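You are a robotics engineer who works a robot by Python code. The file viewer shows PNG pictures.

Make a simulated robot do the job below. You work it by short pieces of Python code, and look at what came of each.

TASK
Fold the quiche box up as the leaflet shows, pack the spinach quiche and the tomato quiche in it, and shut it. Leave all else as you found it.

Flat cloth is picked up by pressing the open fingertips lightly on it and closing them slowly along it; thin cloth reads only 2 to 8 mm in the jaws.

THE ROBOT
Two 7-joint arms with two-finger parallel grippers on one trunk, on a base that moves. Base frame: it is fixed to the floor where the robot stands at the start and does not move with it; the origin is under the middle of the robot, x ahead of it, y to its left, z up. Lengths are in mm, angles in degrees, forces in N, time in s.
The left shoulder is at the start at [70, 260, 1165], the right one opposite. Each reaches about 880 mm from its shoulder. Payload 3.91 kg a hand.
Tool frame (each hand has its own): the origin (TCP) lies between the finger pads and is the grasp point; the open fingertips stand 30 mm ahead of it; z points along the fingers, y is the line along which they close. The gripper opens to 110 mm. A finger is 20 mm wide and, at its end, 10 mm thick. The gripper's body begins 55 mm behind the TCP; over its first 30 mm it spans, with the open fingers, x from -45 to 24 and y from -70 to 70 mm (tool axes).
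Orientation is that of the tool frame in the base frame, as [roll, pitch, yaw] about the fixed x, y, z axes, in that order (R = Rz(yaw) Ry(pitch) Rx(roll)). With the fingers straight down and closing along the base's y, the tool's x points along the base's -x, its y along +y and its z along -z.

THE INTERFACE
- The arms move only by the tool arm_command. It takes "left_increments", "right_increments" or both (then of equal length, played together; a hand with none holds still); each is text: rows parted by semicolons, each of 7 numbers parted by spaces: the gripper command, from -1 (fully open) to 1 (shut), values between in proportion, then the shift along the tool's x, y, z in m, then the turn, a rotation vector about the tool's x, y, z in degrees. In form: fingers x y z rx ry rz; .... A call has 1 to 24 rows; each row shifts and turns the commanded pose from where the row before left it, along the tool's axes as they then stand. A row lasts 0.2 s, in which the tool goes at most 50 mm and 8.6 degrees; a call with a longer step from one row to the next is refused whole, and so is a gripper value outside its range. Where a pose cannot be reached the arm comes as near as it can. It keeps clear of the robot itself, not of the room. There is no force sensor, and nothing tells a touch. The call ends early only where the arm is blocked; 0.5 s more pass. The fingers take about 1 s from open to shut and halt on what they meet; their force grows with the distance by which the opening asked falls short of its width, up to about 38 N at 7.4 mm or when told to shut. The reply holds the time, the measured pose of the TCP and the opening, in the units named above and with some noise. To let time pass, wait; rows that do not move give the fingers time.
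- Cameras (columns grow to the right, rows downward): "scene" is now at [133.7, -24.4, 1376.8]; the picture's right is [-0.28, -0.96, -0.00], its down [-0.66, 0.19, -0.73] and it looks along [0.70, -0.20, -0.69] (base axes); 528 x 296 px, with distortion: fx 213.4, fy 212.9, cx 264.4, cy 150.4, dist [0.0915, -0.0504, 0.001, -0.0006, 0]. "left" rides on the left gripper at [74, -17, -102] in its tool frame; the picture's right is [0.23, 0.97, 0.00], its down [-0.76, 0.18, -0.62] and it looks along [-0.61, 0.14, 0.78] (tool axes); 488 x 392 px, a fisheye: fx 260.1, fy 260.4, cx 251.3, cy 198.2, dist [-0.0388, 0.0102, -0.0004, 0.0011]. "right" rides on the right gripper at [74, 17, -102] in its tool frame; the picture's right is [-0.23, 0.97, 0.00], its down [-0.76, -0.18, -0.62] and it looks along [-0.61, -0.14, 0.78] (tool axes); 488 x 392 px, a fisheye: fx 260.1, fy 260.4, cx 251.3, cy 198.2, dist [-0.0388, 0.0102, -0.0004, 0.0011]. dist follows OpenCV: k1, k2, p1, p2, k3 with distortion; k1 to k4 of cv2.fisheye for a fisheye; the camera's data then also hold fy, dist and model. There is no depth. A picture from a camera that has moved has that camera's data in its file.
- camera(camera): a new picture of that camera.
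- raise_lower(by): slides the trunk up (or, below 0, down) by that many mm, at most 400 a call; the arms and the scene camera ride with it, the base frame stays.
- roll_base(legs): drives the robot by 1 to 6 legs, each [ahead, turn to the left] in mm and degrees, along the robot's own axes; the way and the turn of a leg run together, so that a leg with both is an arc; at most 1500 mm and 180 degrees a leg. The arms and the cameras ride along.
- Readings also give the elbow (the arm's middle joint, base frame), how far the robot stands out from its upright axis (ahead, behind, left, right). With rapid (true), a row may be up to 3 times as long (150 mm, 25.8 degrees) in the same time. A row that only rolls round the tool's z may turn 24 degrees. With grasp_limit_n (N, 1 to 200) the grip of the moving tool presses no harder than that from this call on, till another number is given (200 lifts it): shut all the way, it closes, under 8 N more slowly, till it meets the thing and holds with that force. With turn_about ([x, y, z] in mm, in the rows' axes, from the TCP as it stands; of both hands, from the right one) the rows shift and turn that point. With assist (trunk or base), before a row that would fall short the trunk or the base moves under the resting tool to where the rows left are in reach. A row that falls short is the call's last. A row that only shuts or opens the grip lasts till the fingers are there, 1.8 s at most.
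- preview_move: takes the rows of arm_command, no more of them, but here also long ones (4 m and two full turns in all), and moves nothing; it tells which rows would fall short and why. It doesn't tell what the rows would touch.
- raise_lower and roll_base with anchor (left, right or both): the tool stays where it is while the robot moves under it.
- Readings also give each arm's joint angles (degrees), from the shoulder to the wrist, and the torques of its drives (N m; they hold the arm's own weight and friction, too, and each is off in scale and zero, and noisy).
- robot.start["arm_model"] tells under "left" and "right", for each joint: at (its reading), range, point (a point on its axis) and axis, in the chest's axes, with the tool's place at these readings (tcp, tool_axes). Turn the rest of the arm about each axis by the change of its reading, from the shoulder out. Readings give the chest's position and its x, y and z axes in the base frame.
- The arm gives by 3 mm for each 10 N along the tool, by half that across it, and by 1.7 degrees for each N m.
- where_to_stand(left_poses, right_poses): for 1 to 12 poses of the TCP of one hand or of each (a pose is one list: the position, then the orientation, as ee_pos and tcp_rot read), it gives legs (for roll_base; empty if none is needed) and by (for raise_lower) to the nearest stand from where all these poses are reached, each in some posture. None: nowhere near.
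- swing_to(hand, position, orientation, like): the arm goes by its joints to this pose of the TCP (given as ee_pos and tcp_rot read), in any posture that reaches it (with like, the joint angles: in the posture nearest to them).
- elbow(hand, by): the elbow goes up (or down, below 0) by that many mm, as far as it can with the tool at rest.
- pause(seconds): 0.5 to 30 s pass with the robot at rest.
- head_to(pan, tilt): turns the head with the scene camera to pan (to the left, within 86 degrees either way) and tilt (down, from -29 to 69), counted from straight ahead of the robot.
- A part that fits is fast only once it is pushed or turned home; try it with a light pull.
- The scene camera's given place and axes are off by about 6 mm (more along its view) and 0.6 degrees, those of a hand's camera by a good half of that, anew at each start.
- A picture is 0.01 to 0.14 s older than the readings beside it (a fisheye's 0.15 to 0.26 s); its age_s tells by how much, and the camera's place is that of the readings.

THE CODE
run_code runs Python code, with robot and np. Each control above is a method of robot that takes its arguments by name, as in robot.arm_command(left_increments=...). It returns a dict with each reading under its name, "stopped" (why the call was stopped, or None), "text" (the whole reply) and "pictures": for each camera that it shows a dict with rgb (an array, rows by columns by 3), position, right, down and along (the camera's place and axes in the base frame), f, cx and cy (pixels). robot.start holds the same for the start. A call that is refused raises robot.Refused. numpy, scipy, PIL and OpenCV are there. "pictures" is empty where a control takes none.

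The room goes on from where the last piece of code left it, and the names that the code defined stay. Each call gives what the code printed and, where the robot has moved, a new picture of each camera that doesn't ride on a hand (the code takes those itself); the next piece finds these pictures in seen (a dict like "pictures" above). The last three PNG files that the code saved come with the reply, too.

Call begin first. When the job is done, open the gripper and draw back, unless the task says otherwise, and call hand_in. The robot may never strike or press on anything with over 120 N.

Request:
begin()

```text
The code runs in /workdir/runs/start0.
t: 0.0
left_ee_pos: [527.2, 8.7, 1050.1]
left_tcp_rot: [-179.9, 0.0, 180.0]
left_opening: 110.2
left_joint angles: [132.1, -6.6, -131.2, 88.5, -43.7, 42.8, -172.5]
left_joint torques: [19.49, 5.66, 4.29, -5.57, 0.15, -0.11, 0.23]
left_elbow: [359.7, 190.9, 1401.6]
right_ee_pos: [457.0, -437.9, 1113.3]
right_tcp_rot: [179.9, 0.0, 179.9]
right_opening: 110.2
right_joint angles: [-25.0, 137.5, 26.2, 106.6, -68.2, 37.5, 135.7]
right_joint torques: [11.98, 9.75, 4.02, -2.9, -0.15, 0.17, 0.09]
right_elbow: [216.1, -506.6, 1416.3]
trunk travel left (down, up): [-675.0, 265.0]
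robot x, y, heading: [-1.3, -1.2, -0.3]
stands out: [575.0, 284.0, 323.0, 589.0]
chest position: [0.7, -1.0, 1163.6]
chest axes: [[1.0, 0.0, -0.0002], [0.0, 1.0, 0.0002], [0.0002, -0.0002, 1.0]]
head pan, tilt: [-16.1, 43.3]
at 0 s; pictures: scene
```

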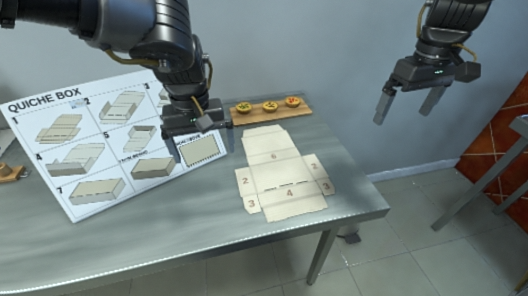

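```python
import cv2, json, time
from PIL import Image
print(robot.start.keys())
print(robot.start['arm_model'])
def save(p,name,s=2):
    im=Image.fromarray(p['rgb'])
    im=im.resize((im.width*s,im.height*s),Image.LANCZOS); im.save(name)
r=robot.camera(camera='left'); print(r['text']); pl=r['pictures']['left']; print({k:v for k,v in pl.items() if k!='rgb'})
save(pl,'l.png')
r=robot.camera(camera='right'); pr=r['pictures']['right']; save(pr,'r.png')
r=robot.camera(camera='scene'); ps=r['pictures']['scene']; save(ps,'s.png',3); print({k:v for k,v in ps.items() if k!='rgb'})
```

```text
dict_keys(['stopped', 'text', 't', 'left_ee_pos', 'left_tcp_rot', 'left_opening', 'left_joint angles', 'left_joint torques', 'left_elbow', 'right_ee_pos', 'right_tcp_rot', 'right_opening', 'right_joint angles', 'right_joint torques', 'right_elbow', 'trunk travel left (down, up)', 'robot x, y, heading', 'stands out', 'chest position', 'chest axes', 'head pan, tilt', 'pictures', 'arm_model'])
{'left': {'at': [132.1, -6.61, -131.24, 88.55, -43.74, 42.83, -172.46], 'range': [[-66.0, 170.0], [-23.0, 147.0], [-147.0, 147.0], [2.0, 144.0], [-84.0, 84.0], [-115.0, 115.0], [-172.0, 172.0]], 'point': [[69.8, 188.0, 0.0], [69.8, 260.4, 0.0], [153.5, 247.3, 75.7], [360.4, 193.7, 235.1], [474.9, 16.7, 133.3], [527.1, 9.8, 76.4], [527.1, 9.8, 21.4]], 'axis': [[0.0, -1.0, 0.0002], [-0.6706, 0.0002, 0.7418], [-0.7369, 0.115, -0.6662], [0.5606, 0.6547, -0.5071], [-0.7271, 0.0961, -0.6798], [0.1311, 0.9914, -0.0001], [0.0, 0.0001, 1.0]], 'slides': [False, False, False, False, False, False, False], 'tcp': [527.1, 9.8, -113.6], 'tool_axes': [[-1.0, -0.0002, 0.0], [-0.0002, 1.0, -0.0001], [0.0, -0.0001, -1.0]]}, 'right': {'at': [-24.96, 137.53, 26.22, 106.64, -68.17, 37.54, 135.72], 'range': [[-66.0, 170.0],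 [-23.0, 147.0], [-147.0, 147.0], [2.0, 144.0], [-84.0, 84.0], [-115.0, 115.0], [-172.0, 172.0]], 'point': [[69.8, -187.5, 0.1], [69.8, -259.9, 0.1], [105.1, -336.5, 76.1], [216.7, -505.3, 249.9], [422.4, -405.1, 200.4], [456.2, -438.2, 139.0], [456.3, -438.2, 84.0]], 'axis': [[0.0, -1.0, 0.0002], [-0.9067, 0.0001, 0.4218], [0.3111, -0.6751, 0.6689], [-0.1451, 0.6619, 0.7354], [0.567, -0.5535, 0.61], [0.6987, 0.7154, -0.0003], [0.0004, -0.0008, -1.0]], 'slides': [False, False, False, False, False, False, False], 'tcp': [456.3, -438.3, -51.0], 'tool_axes': [[-1.0, 0.0007, -0.0004], [0.0007, 1.0, -0.0008], [0.0004, -0.0008, -1.0]]}}
taken
{'position': array([ 454.1,   -6.9, 1153.4]), 'right': array([-2.278e-01,  9.737e-01, -8.000e-04]), 'down': array([0.7616, 0.1787, 0.6228]), 'along': array([ 0.6065,  0.1413, -0.7824]), 'f': 260.1, 'cx': 251.3, 'cy': 198.2, 'fy': 260.4, 'dist': array([-0.0388,  0.0102, -0.0004,  0.0011]), 'model': 'fisheye', 'age_s': 0.212}
{'position': array([ 133.7,  -24.4, 1376.8]), 'right': array([-2.779e-01, -9.606e-01, -2.000e-04]), 'down': array([-0.6588,  0.1907, -0.7277]), 'along': array([ 0.6991, -0.2021, -0.6859]), 'f': 213.4, 'cx': 264.4, 'cy': 150.4, 'fy': 212.9, 'dist': array([ 0.0915, -0.0504,  0.001 , -0.0006,  0.    ]), 'model': 'radial', 'age_s': 0.034}
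at 0 s; pictures: l.png, r.png, s.png
```

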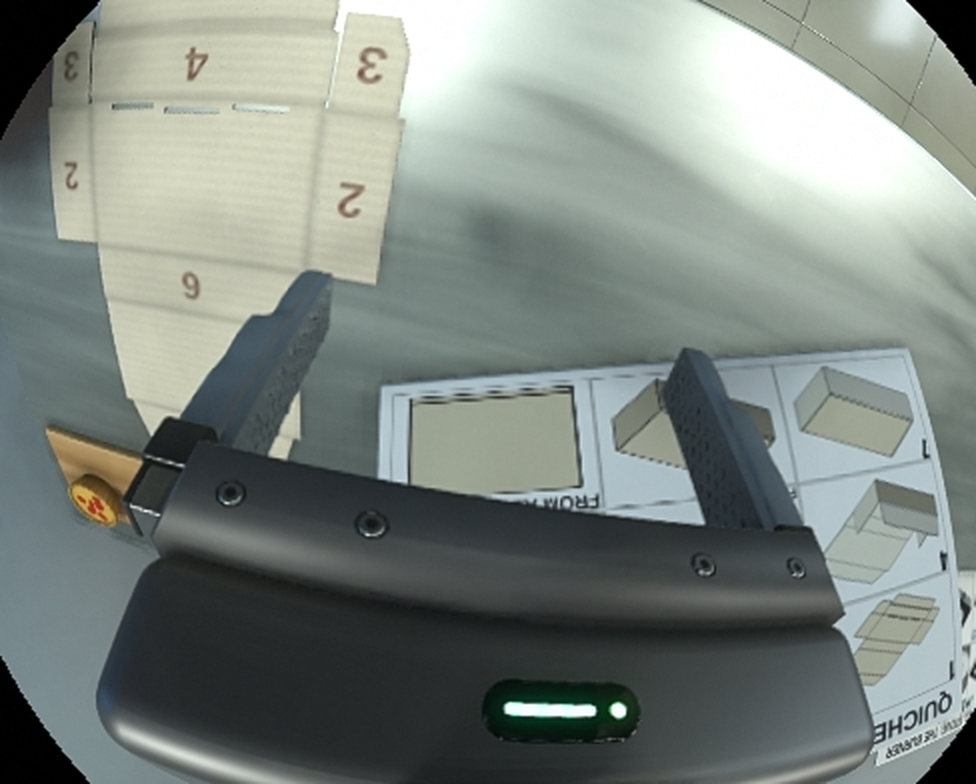

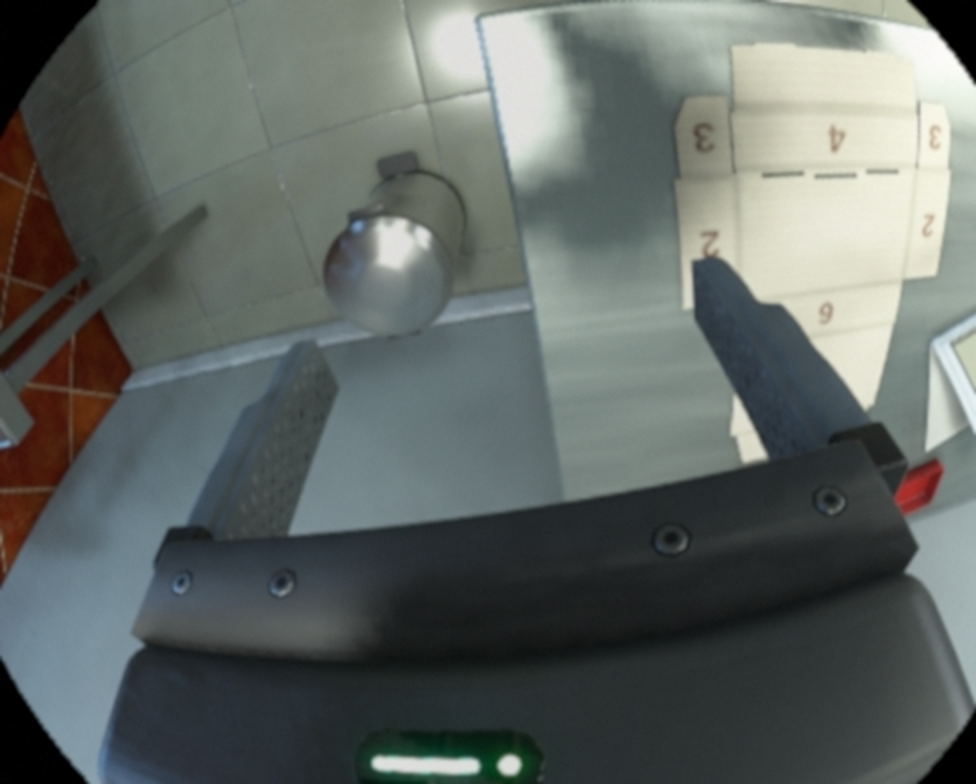

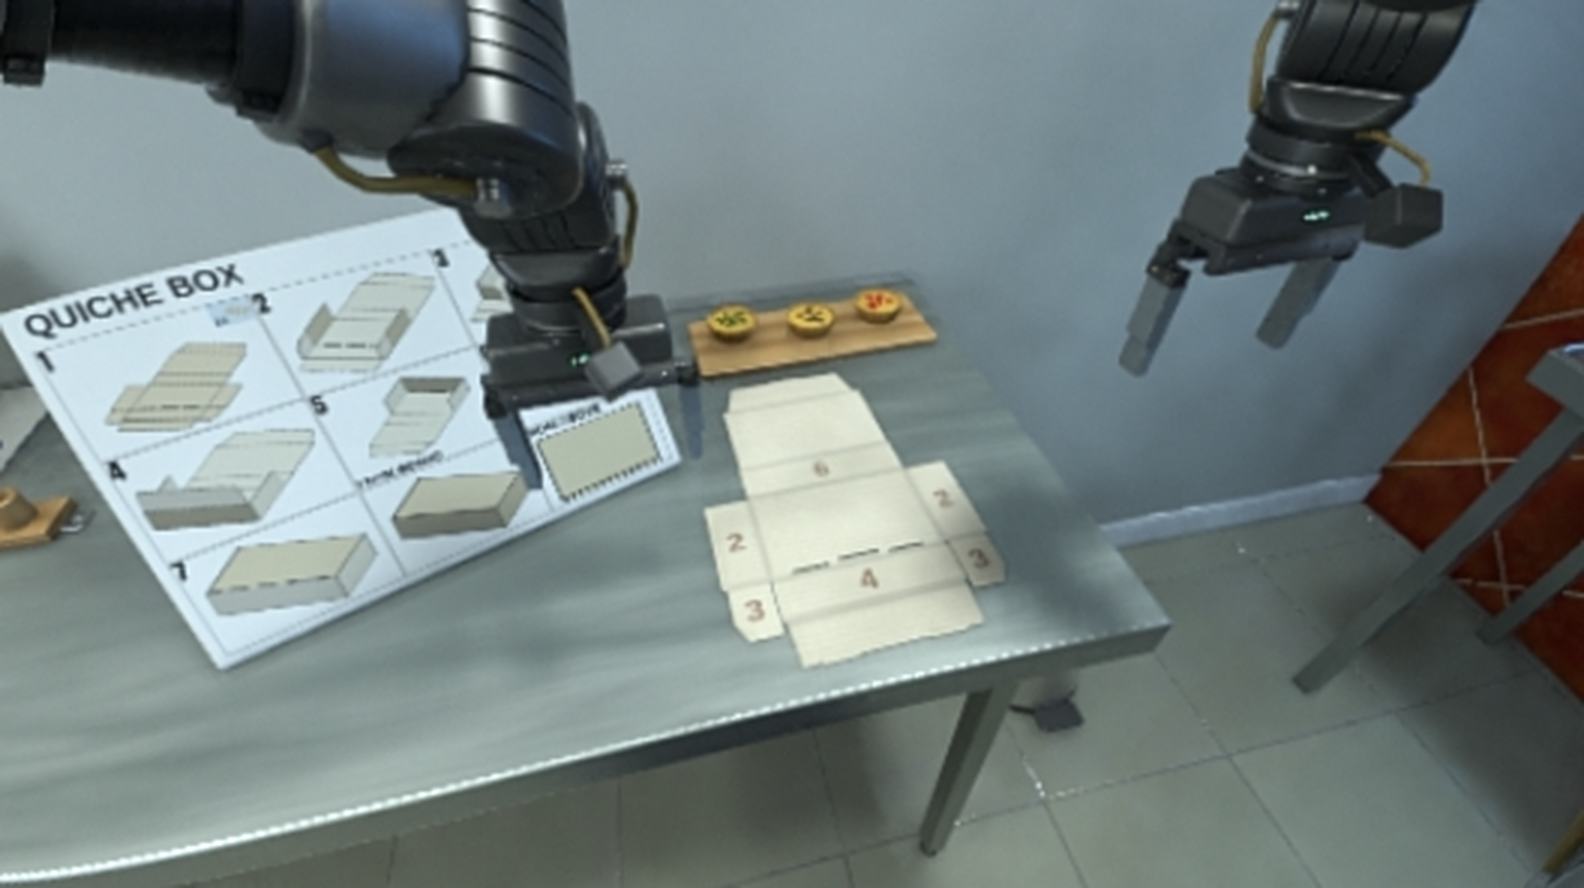

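```python
from scipy.spatial.transform import Rotation as Rot, Slerp
np.set_printoptions(precision=1,suppress=True,linewidth=160)
ST={'r':robot.start}
def upd(r):
    if 'left_ee_pos' in r: ST['r']=r
    return r
def rpy2R(rpy): return Rot.from_euler('xyz',rpy,degrees=True).as_matrix()
def R2rpy(R): return Rot.from_matrix(R).as_euler('xyz',degrees=True)
def meas(h):
    r=ST['r']; return np.array(r[h+'_ee_pos'],float), rpy2R(r[h+'_tcp_rot'])
def ray(p,u,v):
    K=np.array([[p['f'],0,p['cx']],[0,p.get('fy',p['f']),p['cy']],[0,0,1]])
    pt=np.array([[[u,v]]],float)
    if p['model']=='fisheye': n=cv2.fisheye.undistortPoints(pt,K,np.array(p['dist'],float))[0,0]
    else: n=cv2.undistortPoints(pt,K,np.array(p['dist'],float))[0,0]
    d=n[0]*p['right']+n[1]*p['down']+p['along']
    return np.array(p['position'],float),d/np.linalg.norm(d)
def onz(p,u,v,z):
    o,d=ray(p,u,v); return o+d*(z-o[2])/d[2]
def proj(p,P):
    P=np.atleast_2d(np.array(P,float))-p['position']
    c=np.stack([P@p['right'],P@p['down'],P@p['along']],1)
    if p['model']=='fisheye':
        rr=np.hypot(c[:,0],c[:,1]); th=np.arctan2(rr,c[:,2]); k=p['dist']
        td=th*(1+k[0]*th**2+k[1]*th**4+k[2]*th**6+k[3]*th**8)
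        s=td/np.maximum(rr,1e-9)
        return np.stack([p['f']*c[:,0]*s+p['cx'],p['fy']*c[:,1]*s+p['cy']],1)
    K=np.array([[p['f'],0,p['cx']],[0,p['fy'],p['cy']],[0,0,1]])
    return cv2.projectPoints(c,np.zeros(3),np.zeros(3),K,np.array(p['dist'],float))[0][:,0]
def tri(obs):
    A=np.zeros((3,3));b=np.zeros(3);rs=[]
    for p,u,v in obs:
        o,d=ray(p,u,v);M=np.eye(3)-np.outer(d,d);A+=M;b+=M@o;rs.append((o,M))
    X=np.linalg.solve(A,b)
    return X,[round(float(np.linalg.norm(M@(X-o))),1) for o,M in rs]
# slots & corners
print(tri([(ps,708/3,508/3),(pl,378/2,283/2)]))
print(tri([(ps,946/3,461/3),(pl,58/2,238/2),(pr,684/2,308/2)]))
print(tri([(ps,983/3,622/3),(pr,731/2,46/2)]))
print(tri([(ps,1170/3,625/3),(pr,478/2,17/2)]))
print(tri([(ps,222/3,668/3),(pl,906/2,349/2)]))
print(tri([(ps,680/3,461/3),(pl,382/2,384/2)]))
print(tri([(ps,878/3,302/3),(pl,94/2,500/2)]))
print(robot.arm_command.__doc__)
```

```text
(array([630.6, -62.2, 824.3]), [4.8, 4.8])
(array([ 598.2, -329.5,  865.7]), [11.2, 7.2, 5.4])
(array([ 393.9, -272.6,  870.8]), [4.4, 4.4])
(array([ 352. , -433.7,  861.2]), [4.4, 4.4])
(array([546.2, 363.9, 859.9]), [6.6, 6.6])
(array([724.7, -47.3, 818. ]), [1.1, 1.1])
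(array([ 931.2, -388.7,  872.8]), [1.2, 1.2])
None
at 0 s; pictures: none, as the robot has not moved
```

```python
CMD={h:meas(h) for h in ('left','right')}
GRIP={'left':-1.0,'right':-1.0}
def g_of(w): return float(np.clip(1-2*w/110.0,-1,1))
def interp(p0,R0,p1,R1,step=40,ang=7.5,n=None):
    rv=Rot.from_matrix(R0.T@R1).as_rotvec()
    if n is None: n=int(max(1,np.ceil(np.linalg.norm(p1-p0)/step-1e-6),np.ceil(np.degrees(np.linalg.norm(rv))/ang-1e-6)))
    return [(p0+(p1-p0)*(i/n),R0@Rot.from_rotvec(rv*i/n).as_matrix()) for i in range(1,n+1)]
def rows_of(p,R,poses,gs):
    out=[]
    for (q,Q),g in zip(poses,gs):
        d=R.T@(q-p)/1000; rv=np.degrees(Rot.from_matrix(R.T@Q).as_rotvec())
        out.append('%.4f %.6f %.6f %.6f %.4f %.4f %.4f'%(g,*d,*rv)); p,R=q,Q
    return out
def status(hs=('left','right')):
    r=ST['r']
    for h in hs:
        p,R=meas(h); e=p-CMD[h][0]; ea=np.degrees(Rot.from_matrix(R@CMD[h][1].T).as_rotvec())
        print(h,'pos',p,'rpy',np.array(r[h+'_tcp_rot']),'open',r[h+'_opening'],'err',e,ea,'J',np.array(r[h+'_joint angles']).round(0))
def play(paths,grips=None,quiet=False,**kw):
    # paths: {hand:[(p,R),..]}
    grips=grips or {}
    n=max(len(v) for v in paths.values())
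    P={h:list(v)+[v[-1]]*(n-len(v)) for h,v in paths.items()}
    G={}
    for h in P:
        g=grips.get(h,GRIP[h]); G[h]=list(g)+[g[-1]]*(n-len(g)) if isinstance(g,(list,tuple)) else [g]*n
    for i in range(0,n,24):
        args={h+'_increments':'; '.join(rows_of(*CMD[h],P[h][i:i+24],G[h][i:i+24])) for h in P}
        r=upd(robot.arm_command(**args,**kw))
        for h in P:
            CMD[h]=P[h][min(i+23,n-1)]; GRIP[h]=G[h][min(i+23,n-1)]
        if r['stopped']:
            print('STOPPED:',r['stopped']); 
            for h in P: 
                print(' wanted',CMD[h][0]); CMD[h]=meas(h)
            break
    if not quiet: status(tuple(P))
    return r
def path(h,wps,step=40,ang=7.5,start=None):
    p,R=start or CMD[h]; out=[]
    for w in wps:
        q,Q=w if isinstance(w,tuple) else (w,None)
        q=p if q is None else np.array(q,float); Q=R if Q is None else Q
        out+=interp(p,R,q,Q,step,ang); p,R=q,Q
    return out
def go(h,p=None,R=None,g=None,step=40,ang=7.5,**kw):
    return play({h:path(h,[(p,R)],step,ang)},None if g is None else {h:g},**kw)
def grip(h,w,**kw):
    g=1.0 if w is None else g_of(w)
    return play({h:[CMD[h]]},{h:g},**kw)
def prev(h,wps,start=None):
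    p,R=CMD[h]; poses=[]
    for q,Q in wps:
        poses.append((np.array(q,float),Q))
    r=robot.preview_move(**{h+'_increments':'; '.join(rows_of(p,R,poses,[GRIP[h]]*len(poses)))})
    print(r['text']); return r
def swing(h,p,R,like=None):
    kw={} if like is None else {'like':list(map(float,like))}
    r=upd(robot.swing_to(hand=h,position=list(map(float,p)),orientation=list(map(float,R2rpy(R))),**kw))
    if r['stopped']: print('STOPPED',r['stopped']); CMD[h]=meas(h)
    else: CMD[h]=(np.array(p,float),R)
    status((h,)); return r
def Rzx(z,x):
    z=np.array(z,float);z/=np.linalg.norm(z);x=np.array(x,float);x=x-z*(x@z);x/=np.linalg.norm(x)
    return np.stack([x,np.cross(z,x),z],1)
def Rzy(z,y):
    z=np.array(z,float);z/=np.linalg.norm(z);y=np.array(y,float);y=y-z*(y@z);y/=np.linalg.norm(y)
    return np.stack([np.cross(y,z),y,z],1)
def rot(axis,deg):
    a=np.array(axis,float); return Rot.from_rotvec(a/np.linalg.norm(a)*np.radians(deg)).as_matrix()
RD=np.diag([-1.,1,-1])
PICS={}
def cam(c,name=None,s=2):
    p=robot.camera(camera=c)['pictures'][c]
    if name: PICS[name]=p; save(p,name+'.png',s)
    return p
def crop(p,name,u0,v0,u1,v1,s=5,grid=True):
    im=cv2.resize(np.ascontiguousarray(p['rgb'][v0:v1,u0:u1]),None,fx=s,fy=s,interpolation=cv2.INTER_CUBIC)
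    if grid:
        for u in range((u0//20+1)*20,u1,20):
            x=int((u-u0+.5)*s); cv2.line(im,(x,0),(x,8),(255,0,0),1); cv2.putText(im,str(u),(x-12,20),0,0.4,(255,0,0),1)
        for v in range((v0//20+1)*20,v1,20):
            y=int((v-v0+.5)*s); cv2.line(im,(0,y),(8,y),(255,0,0),1); cv2.putText(im,str(v),(10,y+4),0,0.4,(255,0,0),1)
    Image.fromarray(im).save(name+'.png')
def pinhole(p,name,look,up,f=600,W=1100,H=900):
    a=np.array(look,float)-p['position'];a/=np.linalg.norm(a)
    rt=np.cross(a,up);rt/=np.linalg.norm(rt);dn=np.cross(a,rt)
    U,V=np.meshgrid(np.arange(W)-W/2,np.arange(H)-H/2)
    P=p['position']+(a[None]*f+U.reshape(-1,1)*rt+V.reshape(-1,1)*dn)
    uv=proj(p,P).reshape(H,W,2).astype(np.float32)
    im=cv2.remap(np.ascontiguousarray(p['rgb']),uv[...,0],uv[...,1],cv2.INTER_CUBIC)
    Image.fromarray(im).save(name+'.png'); return im
print(onz(ps,222/3,668/3,860),onz(ps,680/3,461/3,860),onz(pl,382/2,384/2,860))
r=go('left',[520,170,1130],rot([0,1,0],-35)@RD)
print(r['text'])
p=cam('left','l')
```

```text
[538.9 357.4 860. ] [680.9 -46.5 860. ] [690.3 -41.3 860. ]
left pos [ 520.8  170.3 1130.6] rpy [-179.7   34.9  180. ] open 110.2 err [0.8 0.3 0.6] [-0.2  0.1 -0.2] J [ 146.   20. -127.  125.  -54.    0. -171.]
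t: 1.6
left_ee_pos: [520.8, 170.3, 1130.6]
left_tcp_rot: [-179.7, 34.9, 180.0]
left_opening: 110.2
left_joint angles: [146.3, 19.7, -127.4, 125.2, -54.2, 0.5, -171.1]
left_joint torques: [14.69, -1.52, 4.75, -5.68, -0.15, -0.69, 0.14]
left_elbow: [289.6, 364.2, 1457.9]
right_ee_pos: [457.2, -437.5, 1113.3]
right_tcp_rot: [179.9, 0.0, 179.9]
right_opening: 110.2
right_joint angles: [-25.0, 137.5, 26.2, 106.6, -68.2, 37.6, 135.7]
right_joint torques: [12.31, 10.0, 3.83, -2.99, -0.24, 0.14, 0.12]
right_elbow: [216.1, -506.6, 1416.3]
left joints allow a turn about the tool's z of: [0.0, -340.0]
trunk travel left (down, up): [-675.0, 265.0]
robot x, y, heading: [-1.3, -1.2, -0.3]
stands out: [547.0, 284.0, 439.0, 589.0]
chest position: [0.7, -0.5, 1163.6]
chest axes: [[1.0, 0.0, -0.0002], [0.0, 1.0, -0.0002], [0.0002, 0.0002, 1.0]]
head pan, tilt: [-16.1, 43.3]
at 2 s; pictures: scene, l.png
```

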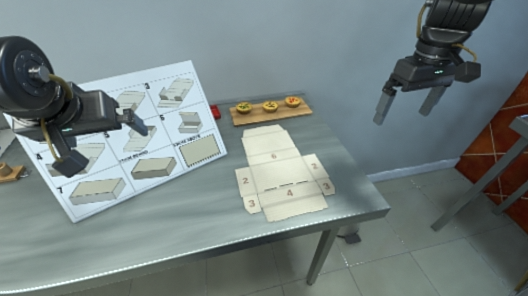

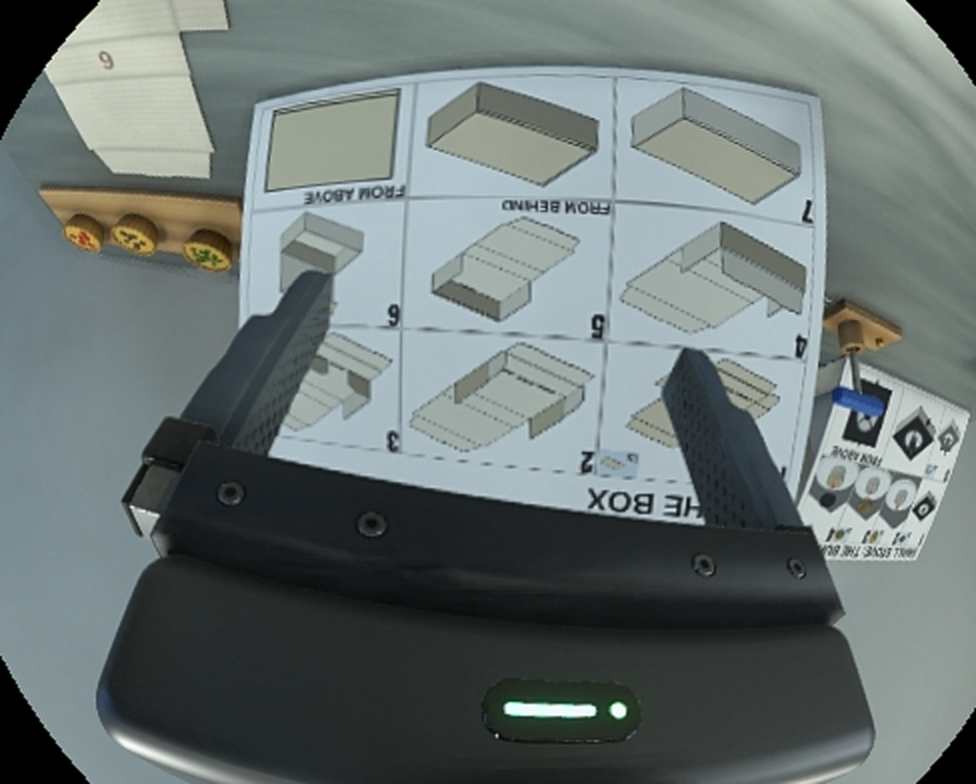

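```python
p1=PICS['l']; s1=cam('scene','s',3)
print(tri([(s1,222/3,668/3),(p1,820/2,97/2)]))
print(tri([(s1,680/3,461/3),(p1,256/2,103/2),(pl,382/2,384/2)]))
print(tri([(ps,0,313/3),(p1,797/2,527/2)]))
print(tri([(ps,42/3,362/3),(pl,953/2,672/2)]))
print(tri([(ps,262/3,305/3),(p1,588/2,461/2)]))
print(tri([(ps,320/3,406/3),(p1,598/2,326/2)]))
```

```text
(array([592.4, 414. , 793.9]), [6.2, 6.2])
(array([695.9, -44.5, 857.1]), [8.4, 10.7, 3.7])
(array([ 643.5,  375.6, 1145.7]), [1.4, 1.4])
(array([ 668.5,  388.9, 1098.4]), [5.3, 5.3])
(array([ 664.5,  239.8, 1117. ]), [4.4, 4.4])
(array([ 617.8,  222.2, 1056.8]), [7.9, 7.9])
at 2 s; pictures: s.png
```

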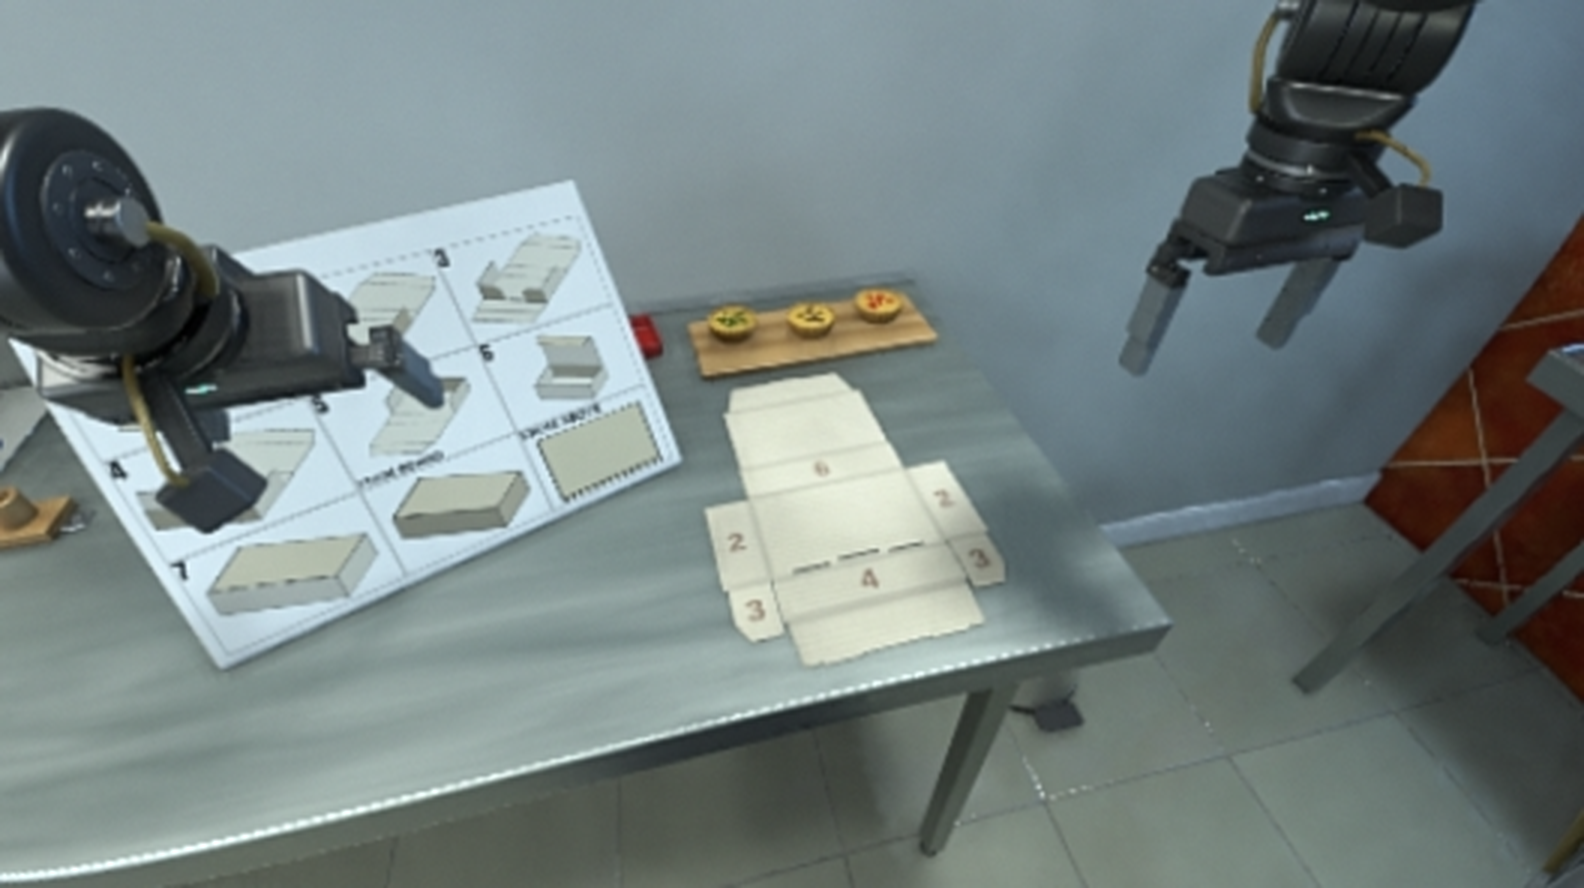

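```python
L0=np.array([542,360,860.]); lu=np.array([0.342,-0.94,0]); lv=np.array([0.94*0.42,0.342*0.42,0.907]); ln=np.cross(lv,lu); 
ln=ln*np.sign(ln[0]); print(ln*100)
Rl=Rzx(ln,-lv)
def leaf_pose(a,b,cl=70):
    c=L0+lu*a+lv*b
    return c+lv*45-ln*(30+cl)
q=leaf_pose(330,190); print(q)
prev('left',[(q,Rl)])
r=go('left',q,Rl)
p=cam('left','l'); pinhole(p,'lp',L0+lu*330+lv*180,[0,0,1],f=700)
```

```text
[ 85.3  31.  -42. ]
[ 662.4   52.5 1115.2]
every row is in reach
left pos [ 662.9   51.  1115.5] rpy [-179.9   64.9 -159.8] open 110.2 err [ 0.5 -1.5  0.3] [-0.1  0.2  0.1] J [ 129.  -16. -133.   89.  -72.  -16. -148.]
at 3 s; pictures: scene, l.png, lp.png
```

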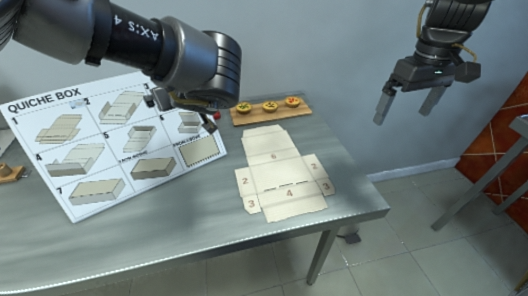

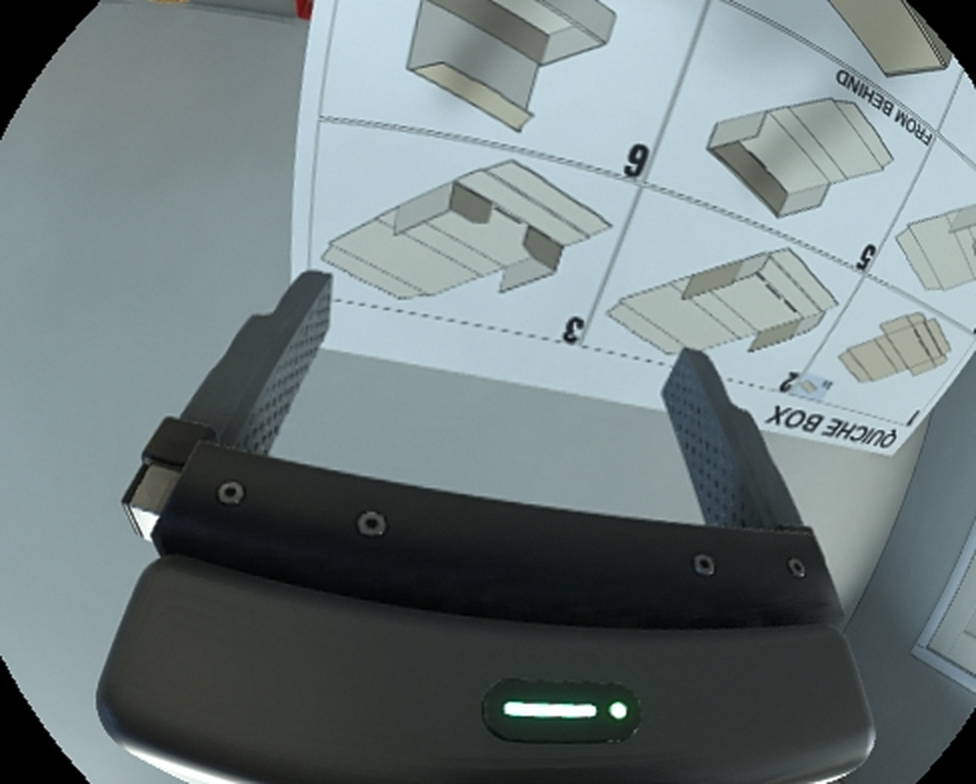

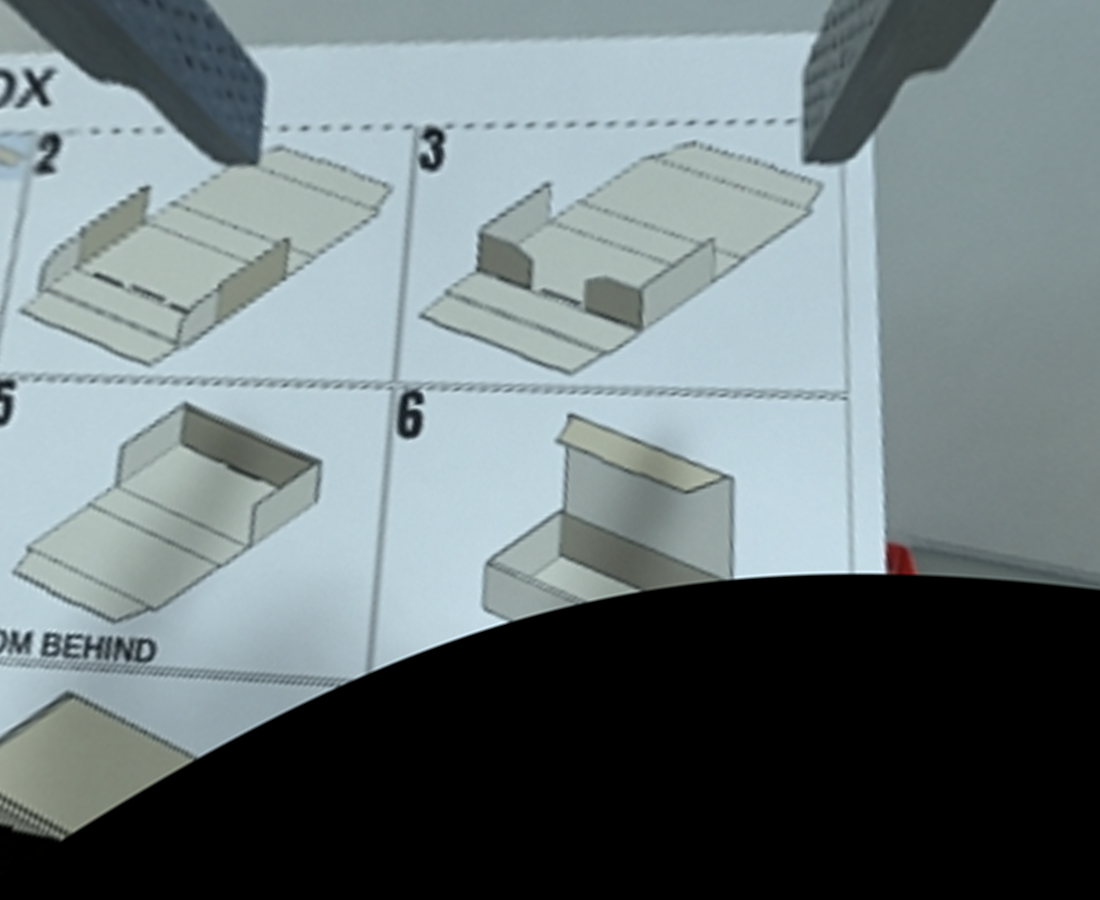

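```python
q=leaf_pose(300,105,60); print(q)
r=go('left',q,Rl)
p=cam('left'); PICS['leaf2']=p; pinhole(p,'lp',L0+lu*300+lv*130,[0,0,1],f=800,H=700)
q=leaf_pose(190,105,55); print(q)
r=go('left',q,Rl)
p=cam('left'); PICS['leaf3']=p; pinhole(p,'lp2',L0+lu*190+lv*130,[0,0,1],f=800,H=700)
q=leaf_pose(70,105,65); print(q)
r=go('left',q,Rl)
p=cam('left'); PICS['leaf4']=p; pinhole(p,'lp3',L0+lu*70+lv*130,[0,0,1],f=800,H=700)
```

```text
[ 627.1   71.6 1033.9]
left pos [ 626.    70.2 1033.9] rpy [-179.8   65.1 -159.8] open 110.2 err [-1.1 -1.4  0. ] [-0.1  0.   0. ] J [ 123.  -18. -136.  100.  -77.  -24. -132.]
[ 593.7  176.6 1031.8]
left pos [ 594.2  177.4 1034. ] rpy [-179.7   65.  -159.8] open 110.2 err [0.5 0.8 2.2] [-0.2  0.1 -0.1] J [ 125.   -8. -141.  120.  -79.  -34. -121.]
[ 544.2  286.3 1036. ]
left pos [ 554.   267.5 1039.4] rpy [ 179.3   64.6 -160.7] open 110.2 err [  9.8 -18.8   3.4] [ 0.1  0.6 -0.1] J [ 127.    2. -147.  135.  -83.  -44. -114.]
at 7 s; pictures: scene, lp.png, lp2.png, lp3.png
```

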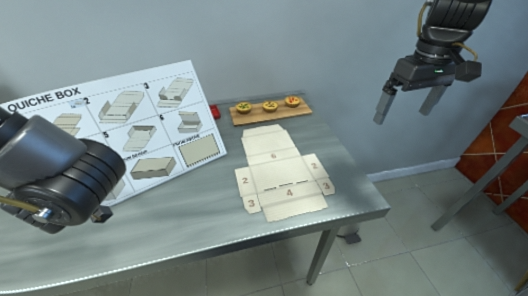

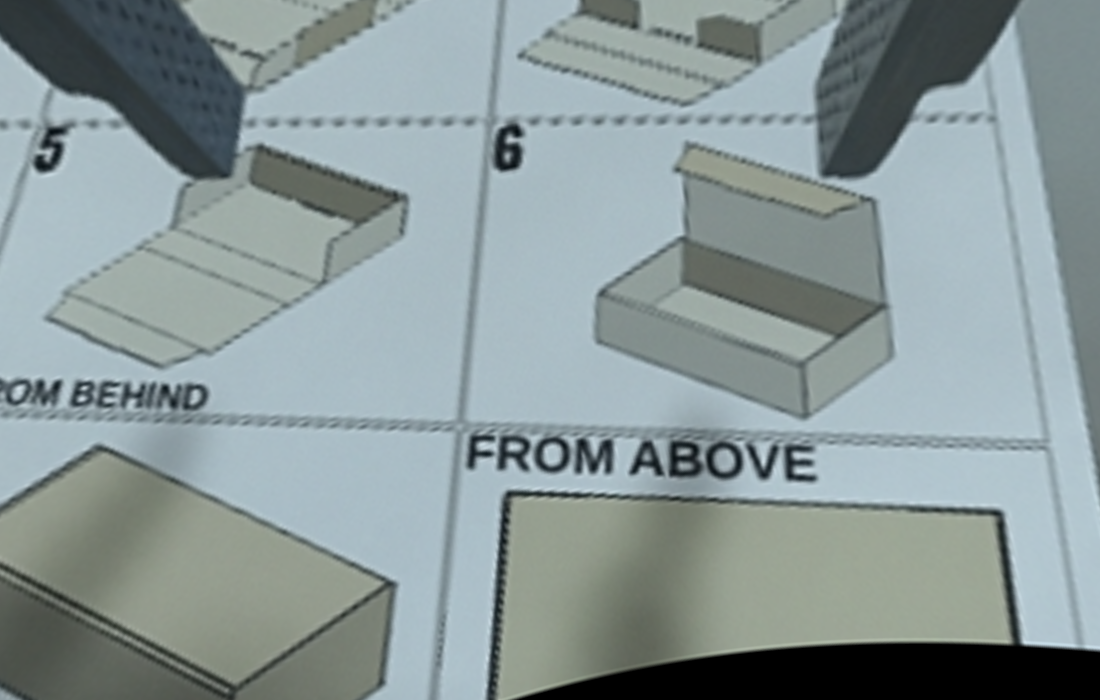

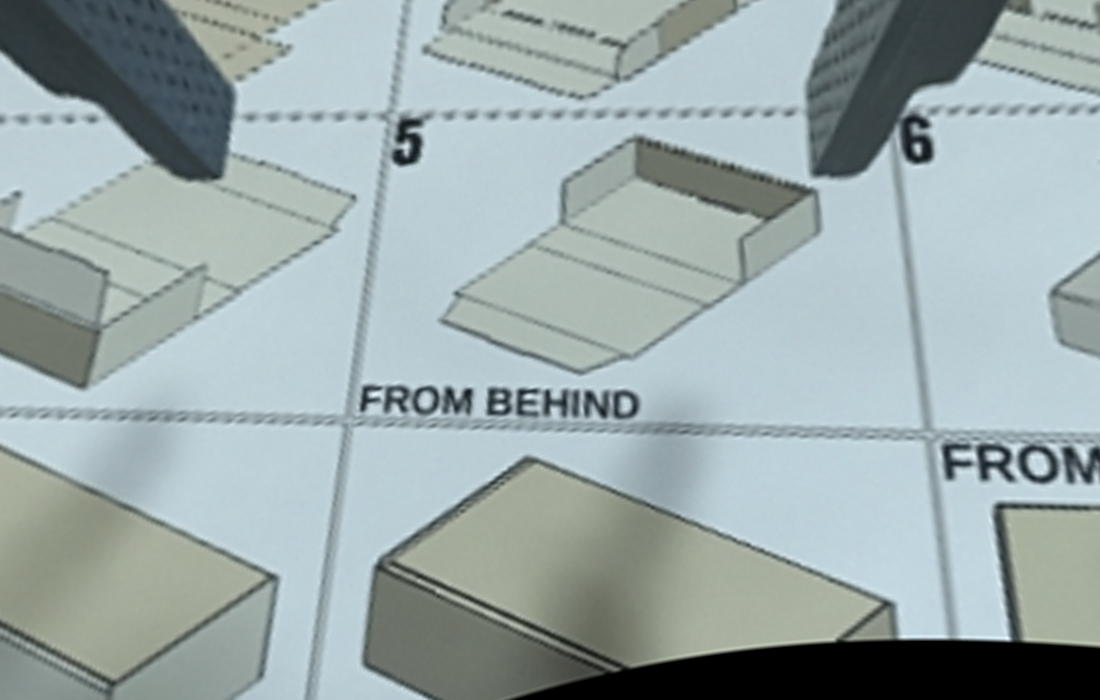

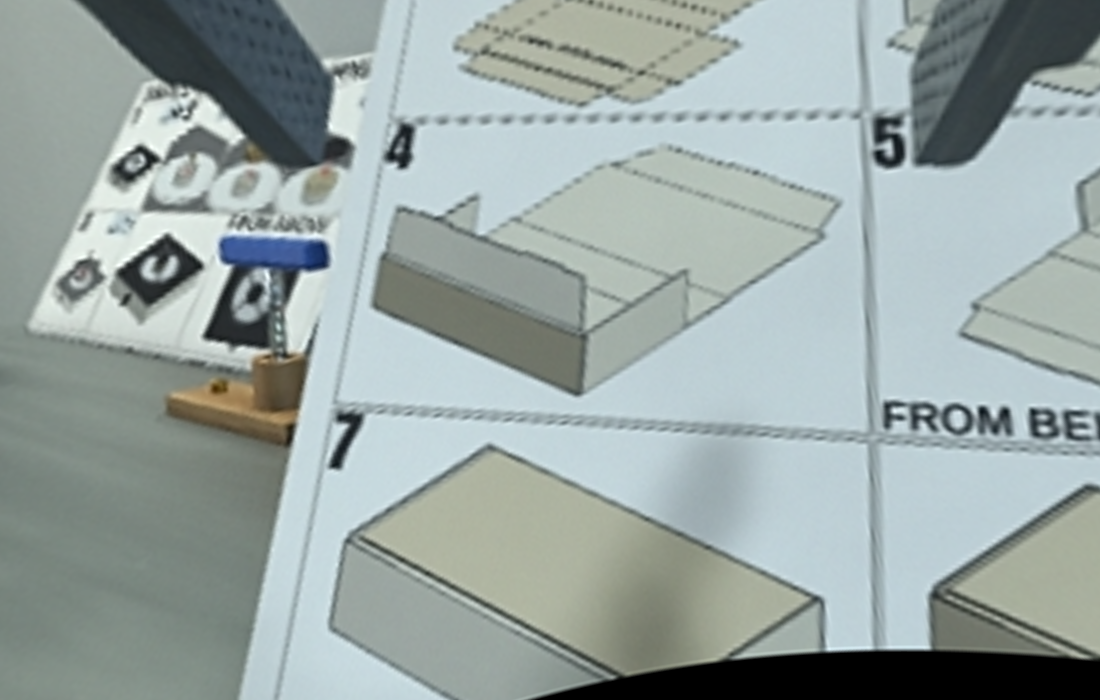

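```python
print(r['text'])
CMD['left']=meas('left')
r=go('left',CMD['left'][0]+np.array([-20,-60,80]))
r=go('left',[560,-120,1080],rot([0,1,0],-25)@RD)
print(r['text'])
p=cam('left','b1')
```

```text
t: 6.7
left_ee_pos: [554.0, 267.5, 1039.4]
left_tcp_rot: [179.3, 64.6, -160.7]
left_opening: 110.2
left_joint angles: [126.9, 2.0, -146.6, 135.0, -83.3, -44.0, -113.7]
left_joint torques: [17.57, 0.74, 2.57, -2.57, -1.42, -0.46, 0.23]
left_elbow: [388.8, 256.8, 1371.4]
left hand out of reach, approached as far as the arm can: row 4 (row 4: joint 3, 5 at its end (1 is at the shoulder); short by 21.0 mm and 0.0 degrees)
right_ee_pos: [456.5, -440.5, 1113.4]
right_tcp_rot: [179.9, 0.0, 179.8]
right_opening: 110.2
right_joint angles: [-24.8, 137.6, 26.2, 106.5, -68.3, 37.7, 135.6]
right_joint torques: [11.8, 9.59, 4.05, -2.84, -0.13, 0.13, 0.09]
right_elbow: [217.4, -504.5, 1411.9]
left joints allow a turn about the tool's z of: [50.0, -280.0]
trunk travel left (down, up): [-675.0, 265.0]
robot x, y, heading: [-1.3, -1.2, -0.3]
stands out: [606.0, 284.0, 339.0, 590.0]
chest position: [0.6, -0.8, 1164.0]
chest axes: [[1.0, 0.0, -0.0002], [0.0, 1.0, 0.0009], [0.0002, -0.0009, 1.0]]
head pan, tilt: [-16.1, 43.3]
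left pos [ 534.3  209.8 1119.7] rpy [ 179.6   64.4 -160.4] open 110.2 err [0.3 2.3 0.3] [-0.2  0.1  0. ] J [ 143.   -4. -139.  136.  -74.  -27. -120.]
left pos [ 558.1  -83.3 1083.5] rpy [ 179.3   29.6 -178.3] open 110.2 err [-1.9 36.7  3.5] [ 0.7 -4.6  2. ] J [ 133.  -18. -120.   85.  -58.   16. -165.]
t: 10.3
left_ee_pos: [558.1, -83.3, 1083.5]
left_tcp_rot: [179.3, 29.6, -178.3]
left_opening: 110.2
left_joint angles: [133.1, -17.9, -120.2, 84.6, -58.3, 16.2, -165.2]
left_joint torques: [18.14, 9.83, 4.04, -5.97, 0.01, -0.75, 0.29]
left_elbow: [337.7, 117.9, 1395.3]
left hand out of reach, approached as far as the arm can: row 9 (row 9: the arm would meet the robot's body; short by 36.0 mm and 5.0 degrees)
right_ee_pos: [456.6, -438.4, 1113.2]
right_tcp_rot: [179.9, 0.0, 179.9]
right_opening: 110.2
right_joint angles: [-24.9, 137.5, 26.2, 106.6, -68.2, 37.6, 135.7]
right_joint torques: [11.59, 9.46, 3.95, -2.93, -0.18, 0.14, 0.1]
right_elbow: [216.4, -505.8, 1411.8]
left joints allow a turn about the tool's z of: [0.0, -340.0]
trunk travel left (down, up): [-675.0, 265.0]
robot x, y, heading: [-1.3, -1.2, -0.3]
stands out: [583.0, 284.0, 332.0, 588.0]
chest position: [0.2, 1.0, 1164.2]
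chest axes: [[1.0, 0.0001, 0.0], [-0.0001, 1.0, -0.0004], [0.0, 0.0004, 1.0]]
head pan, tilt: [-16.1, 43.3]
at 10 s; pictures: scene, b1.png
```

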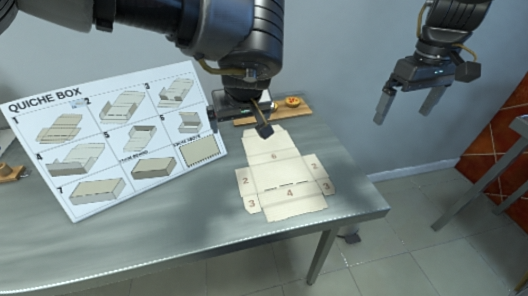

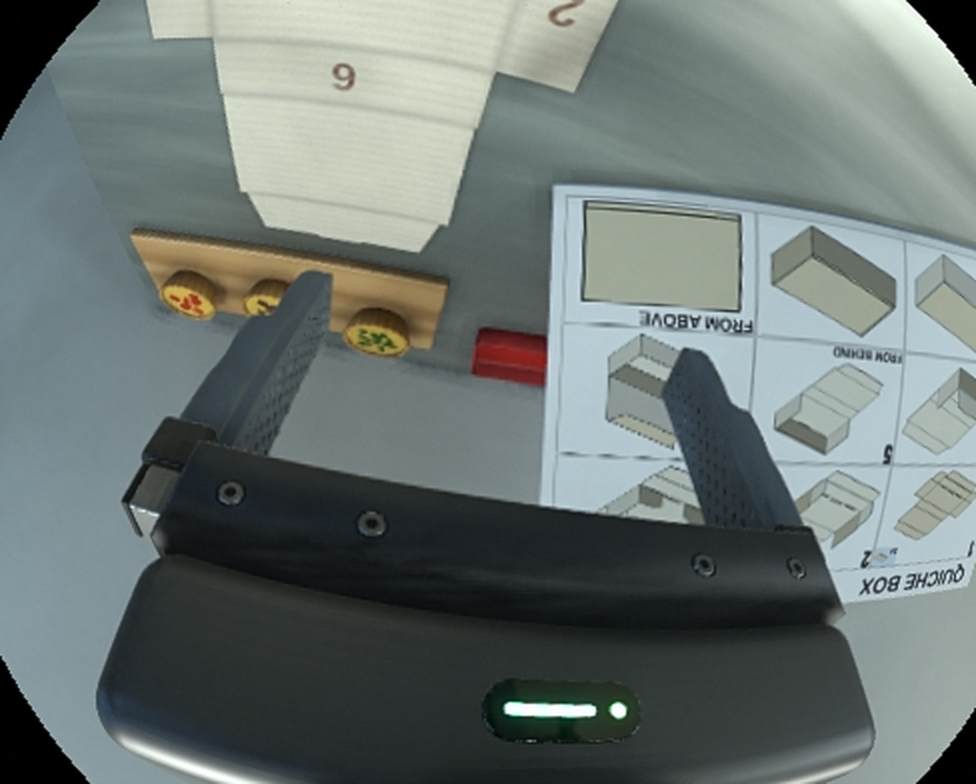

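```python
def play(paths,grips=None,quiet=False,**kw):
    grips=grips or {}
    n=max(len(v) for v in paths.values())
    P={h:list(v)+[v[-1]]*(n-len(v)) for h,v in paths.items()}
    G={}
    for h in P:
        g=grips.get(h,GRIP[h]); G[h]=list(g)+[g[-1]]*(n-len(g)) if isinstance(g,(list,tuple)) else [g]*n
    ST['ok']=True
    for i in range(0,n,24):
        args={h+'_increments':'; '.join(rows_of(*CMD[h],P[h][i:i+24],G[h][i:i+24])) for h in P}
        r=upd(robot.arm_command(**args,**kw))
        for h in P:
            CMD[h]=P[h][min(i+23,n-1)]; GRIP[h]=G[h][min(i+23,n-1)]
        odd=[l for l in r['text'].split('\n') if not any(l.startswith(k) for k in ('t:','left_','right_','trunk travel','robot x','stands out','chest ','head pan','left joints allow','right joints allow'))]
        if odd: print('NOTE:',odd)
        if r['stopped'] or any('out of reach' in l for l in odd):
            print('STOPPED:',r['stopped']); ST['ok']=False
            for h in P: 
                print(' wanted',CMD[h][0]); CMD[h]=meas(h)
            break
    if not quiet: status(tuple(P))
    return r
CMD['left']=meas('left')
def ortho(p,x0,x1,y0,y1,z,s=3,name=None,grid=50):
    xs=np.arange(x1,x0,-1/s); ys=np.arange(y1,y0,-1/s)
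    X,Y=np.meshgrid(xs,ys,indexing='ij')
    P=np.stack([X.ravel(),Y.ravel(),np.full(X.size,float(z))],1)
    uv=proj(p,P).reshape(X.shape+(2,)).astype(np.float32)
    im=cv2.remap(np.ascontiguousarray(p['rgb']),uv[...,0],uv[...,1],cv2.INTER_CUBIC)
    raw=im.copy()
    if grid:
        for x in range(int(np.ceil(x0/grid))*grid,int(x1)+1,grid):
            v=int((x1-x)*s); cv2.putText(im,str(x),(2,v-2),0,0.45,(255,0,0),1)
            for y in range(int(np.ceil(y0/grid))*grid,int(y1)+1,grid):
                u=int((y1-y)*s); cv2.drawMarker(im,(u,v),(255,0,0),cv2.MARKER_CROSS,7,1)
        for y in range(int(np.ceil(y0/grid))*grid,int(y1)+1,grid):
            u=int((y1-y)*s); cv2.putText(im,str(y),(u+2,12),0,0.45,(255,0,0),1)
    if name: Image.fromarray(im).save(name+'.png')
    return raw
go('left',[560,-70,1080],rot([0,1,0],-5)@RD)
p=cam('left','b2')
ortho(p,330,900,-400,0,860,2,'o1')
ortho(s1,330,1000,-500,50,860,1.7,'o2');
```

```text
NOTE: ["left hand out of reach, approached as far as the arm can: row 4 (row 4: the arm would meet the robot's body; short by 3.0 mm and 6.0 degrees)"]
STOPPED: None
 wanted [ 560.  -70. 1080.]
left pos [ 559.1  -73.9 1082.2] rpy [-180.    13.  -179.4] open 110.2 err [0. 0. 0.] [0. 0. 0.] J [ 132.  -17. -126.   75.  -52.   38. -173.]
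at 12 s; pictures: scene, b2.png, o1.png, o2.png
```

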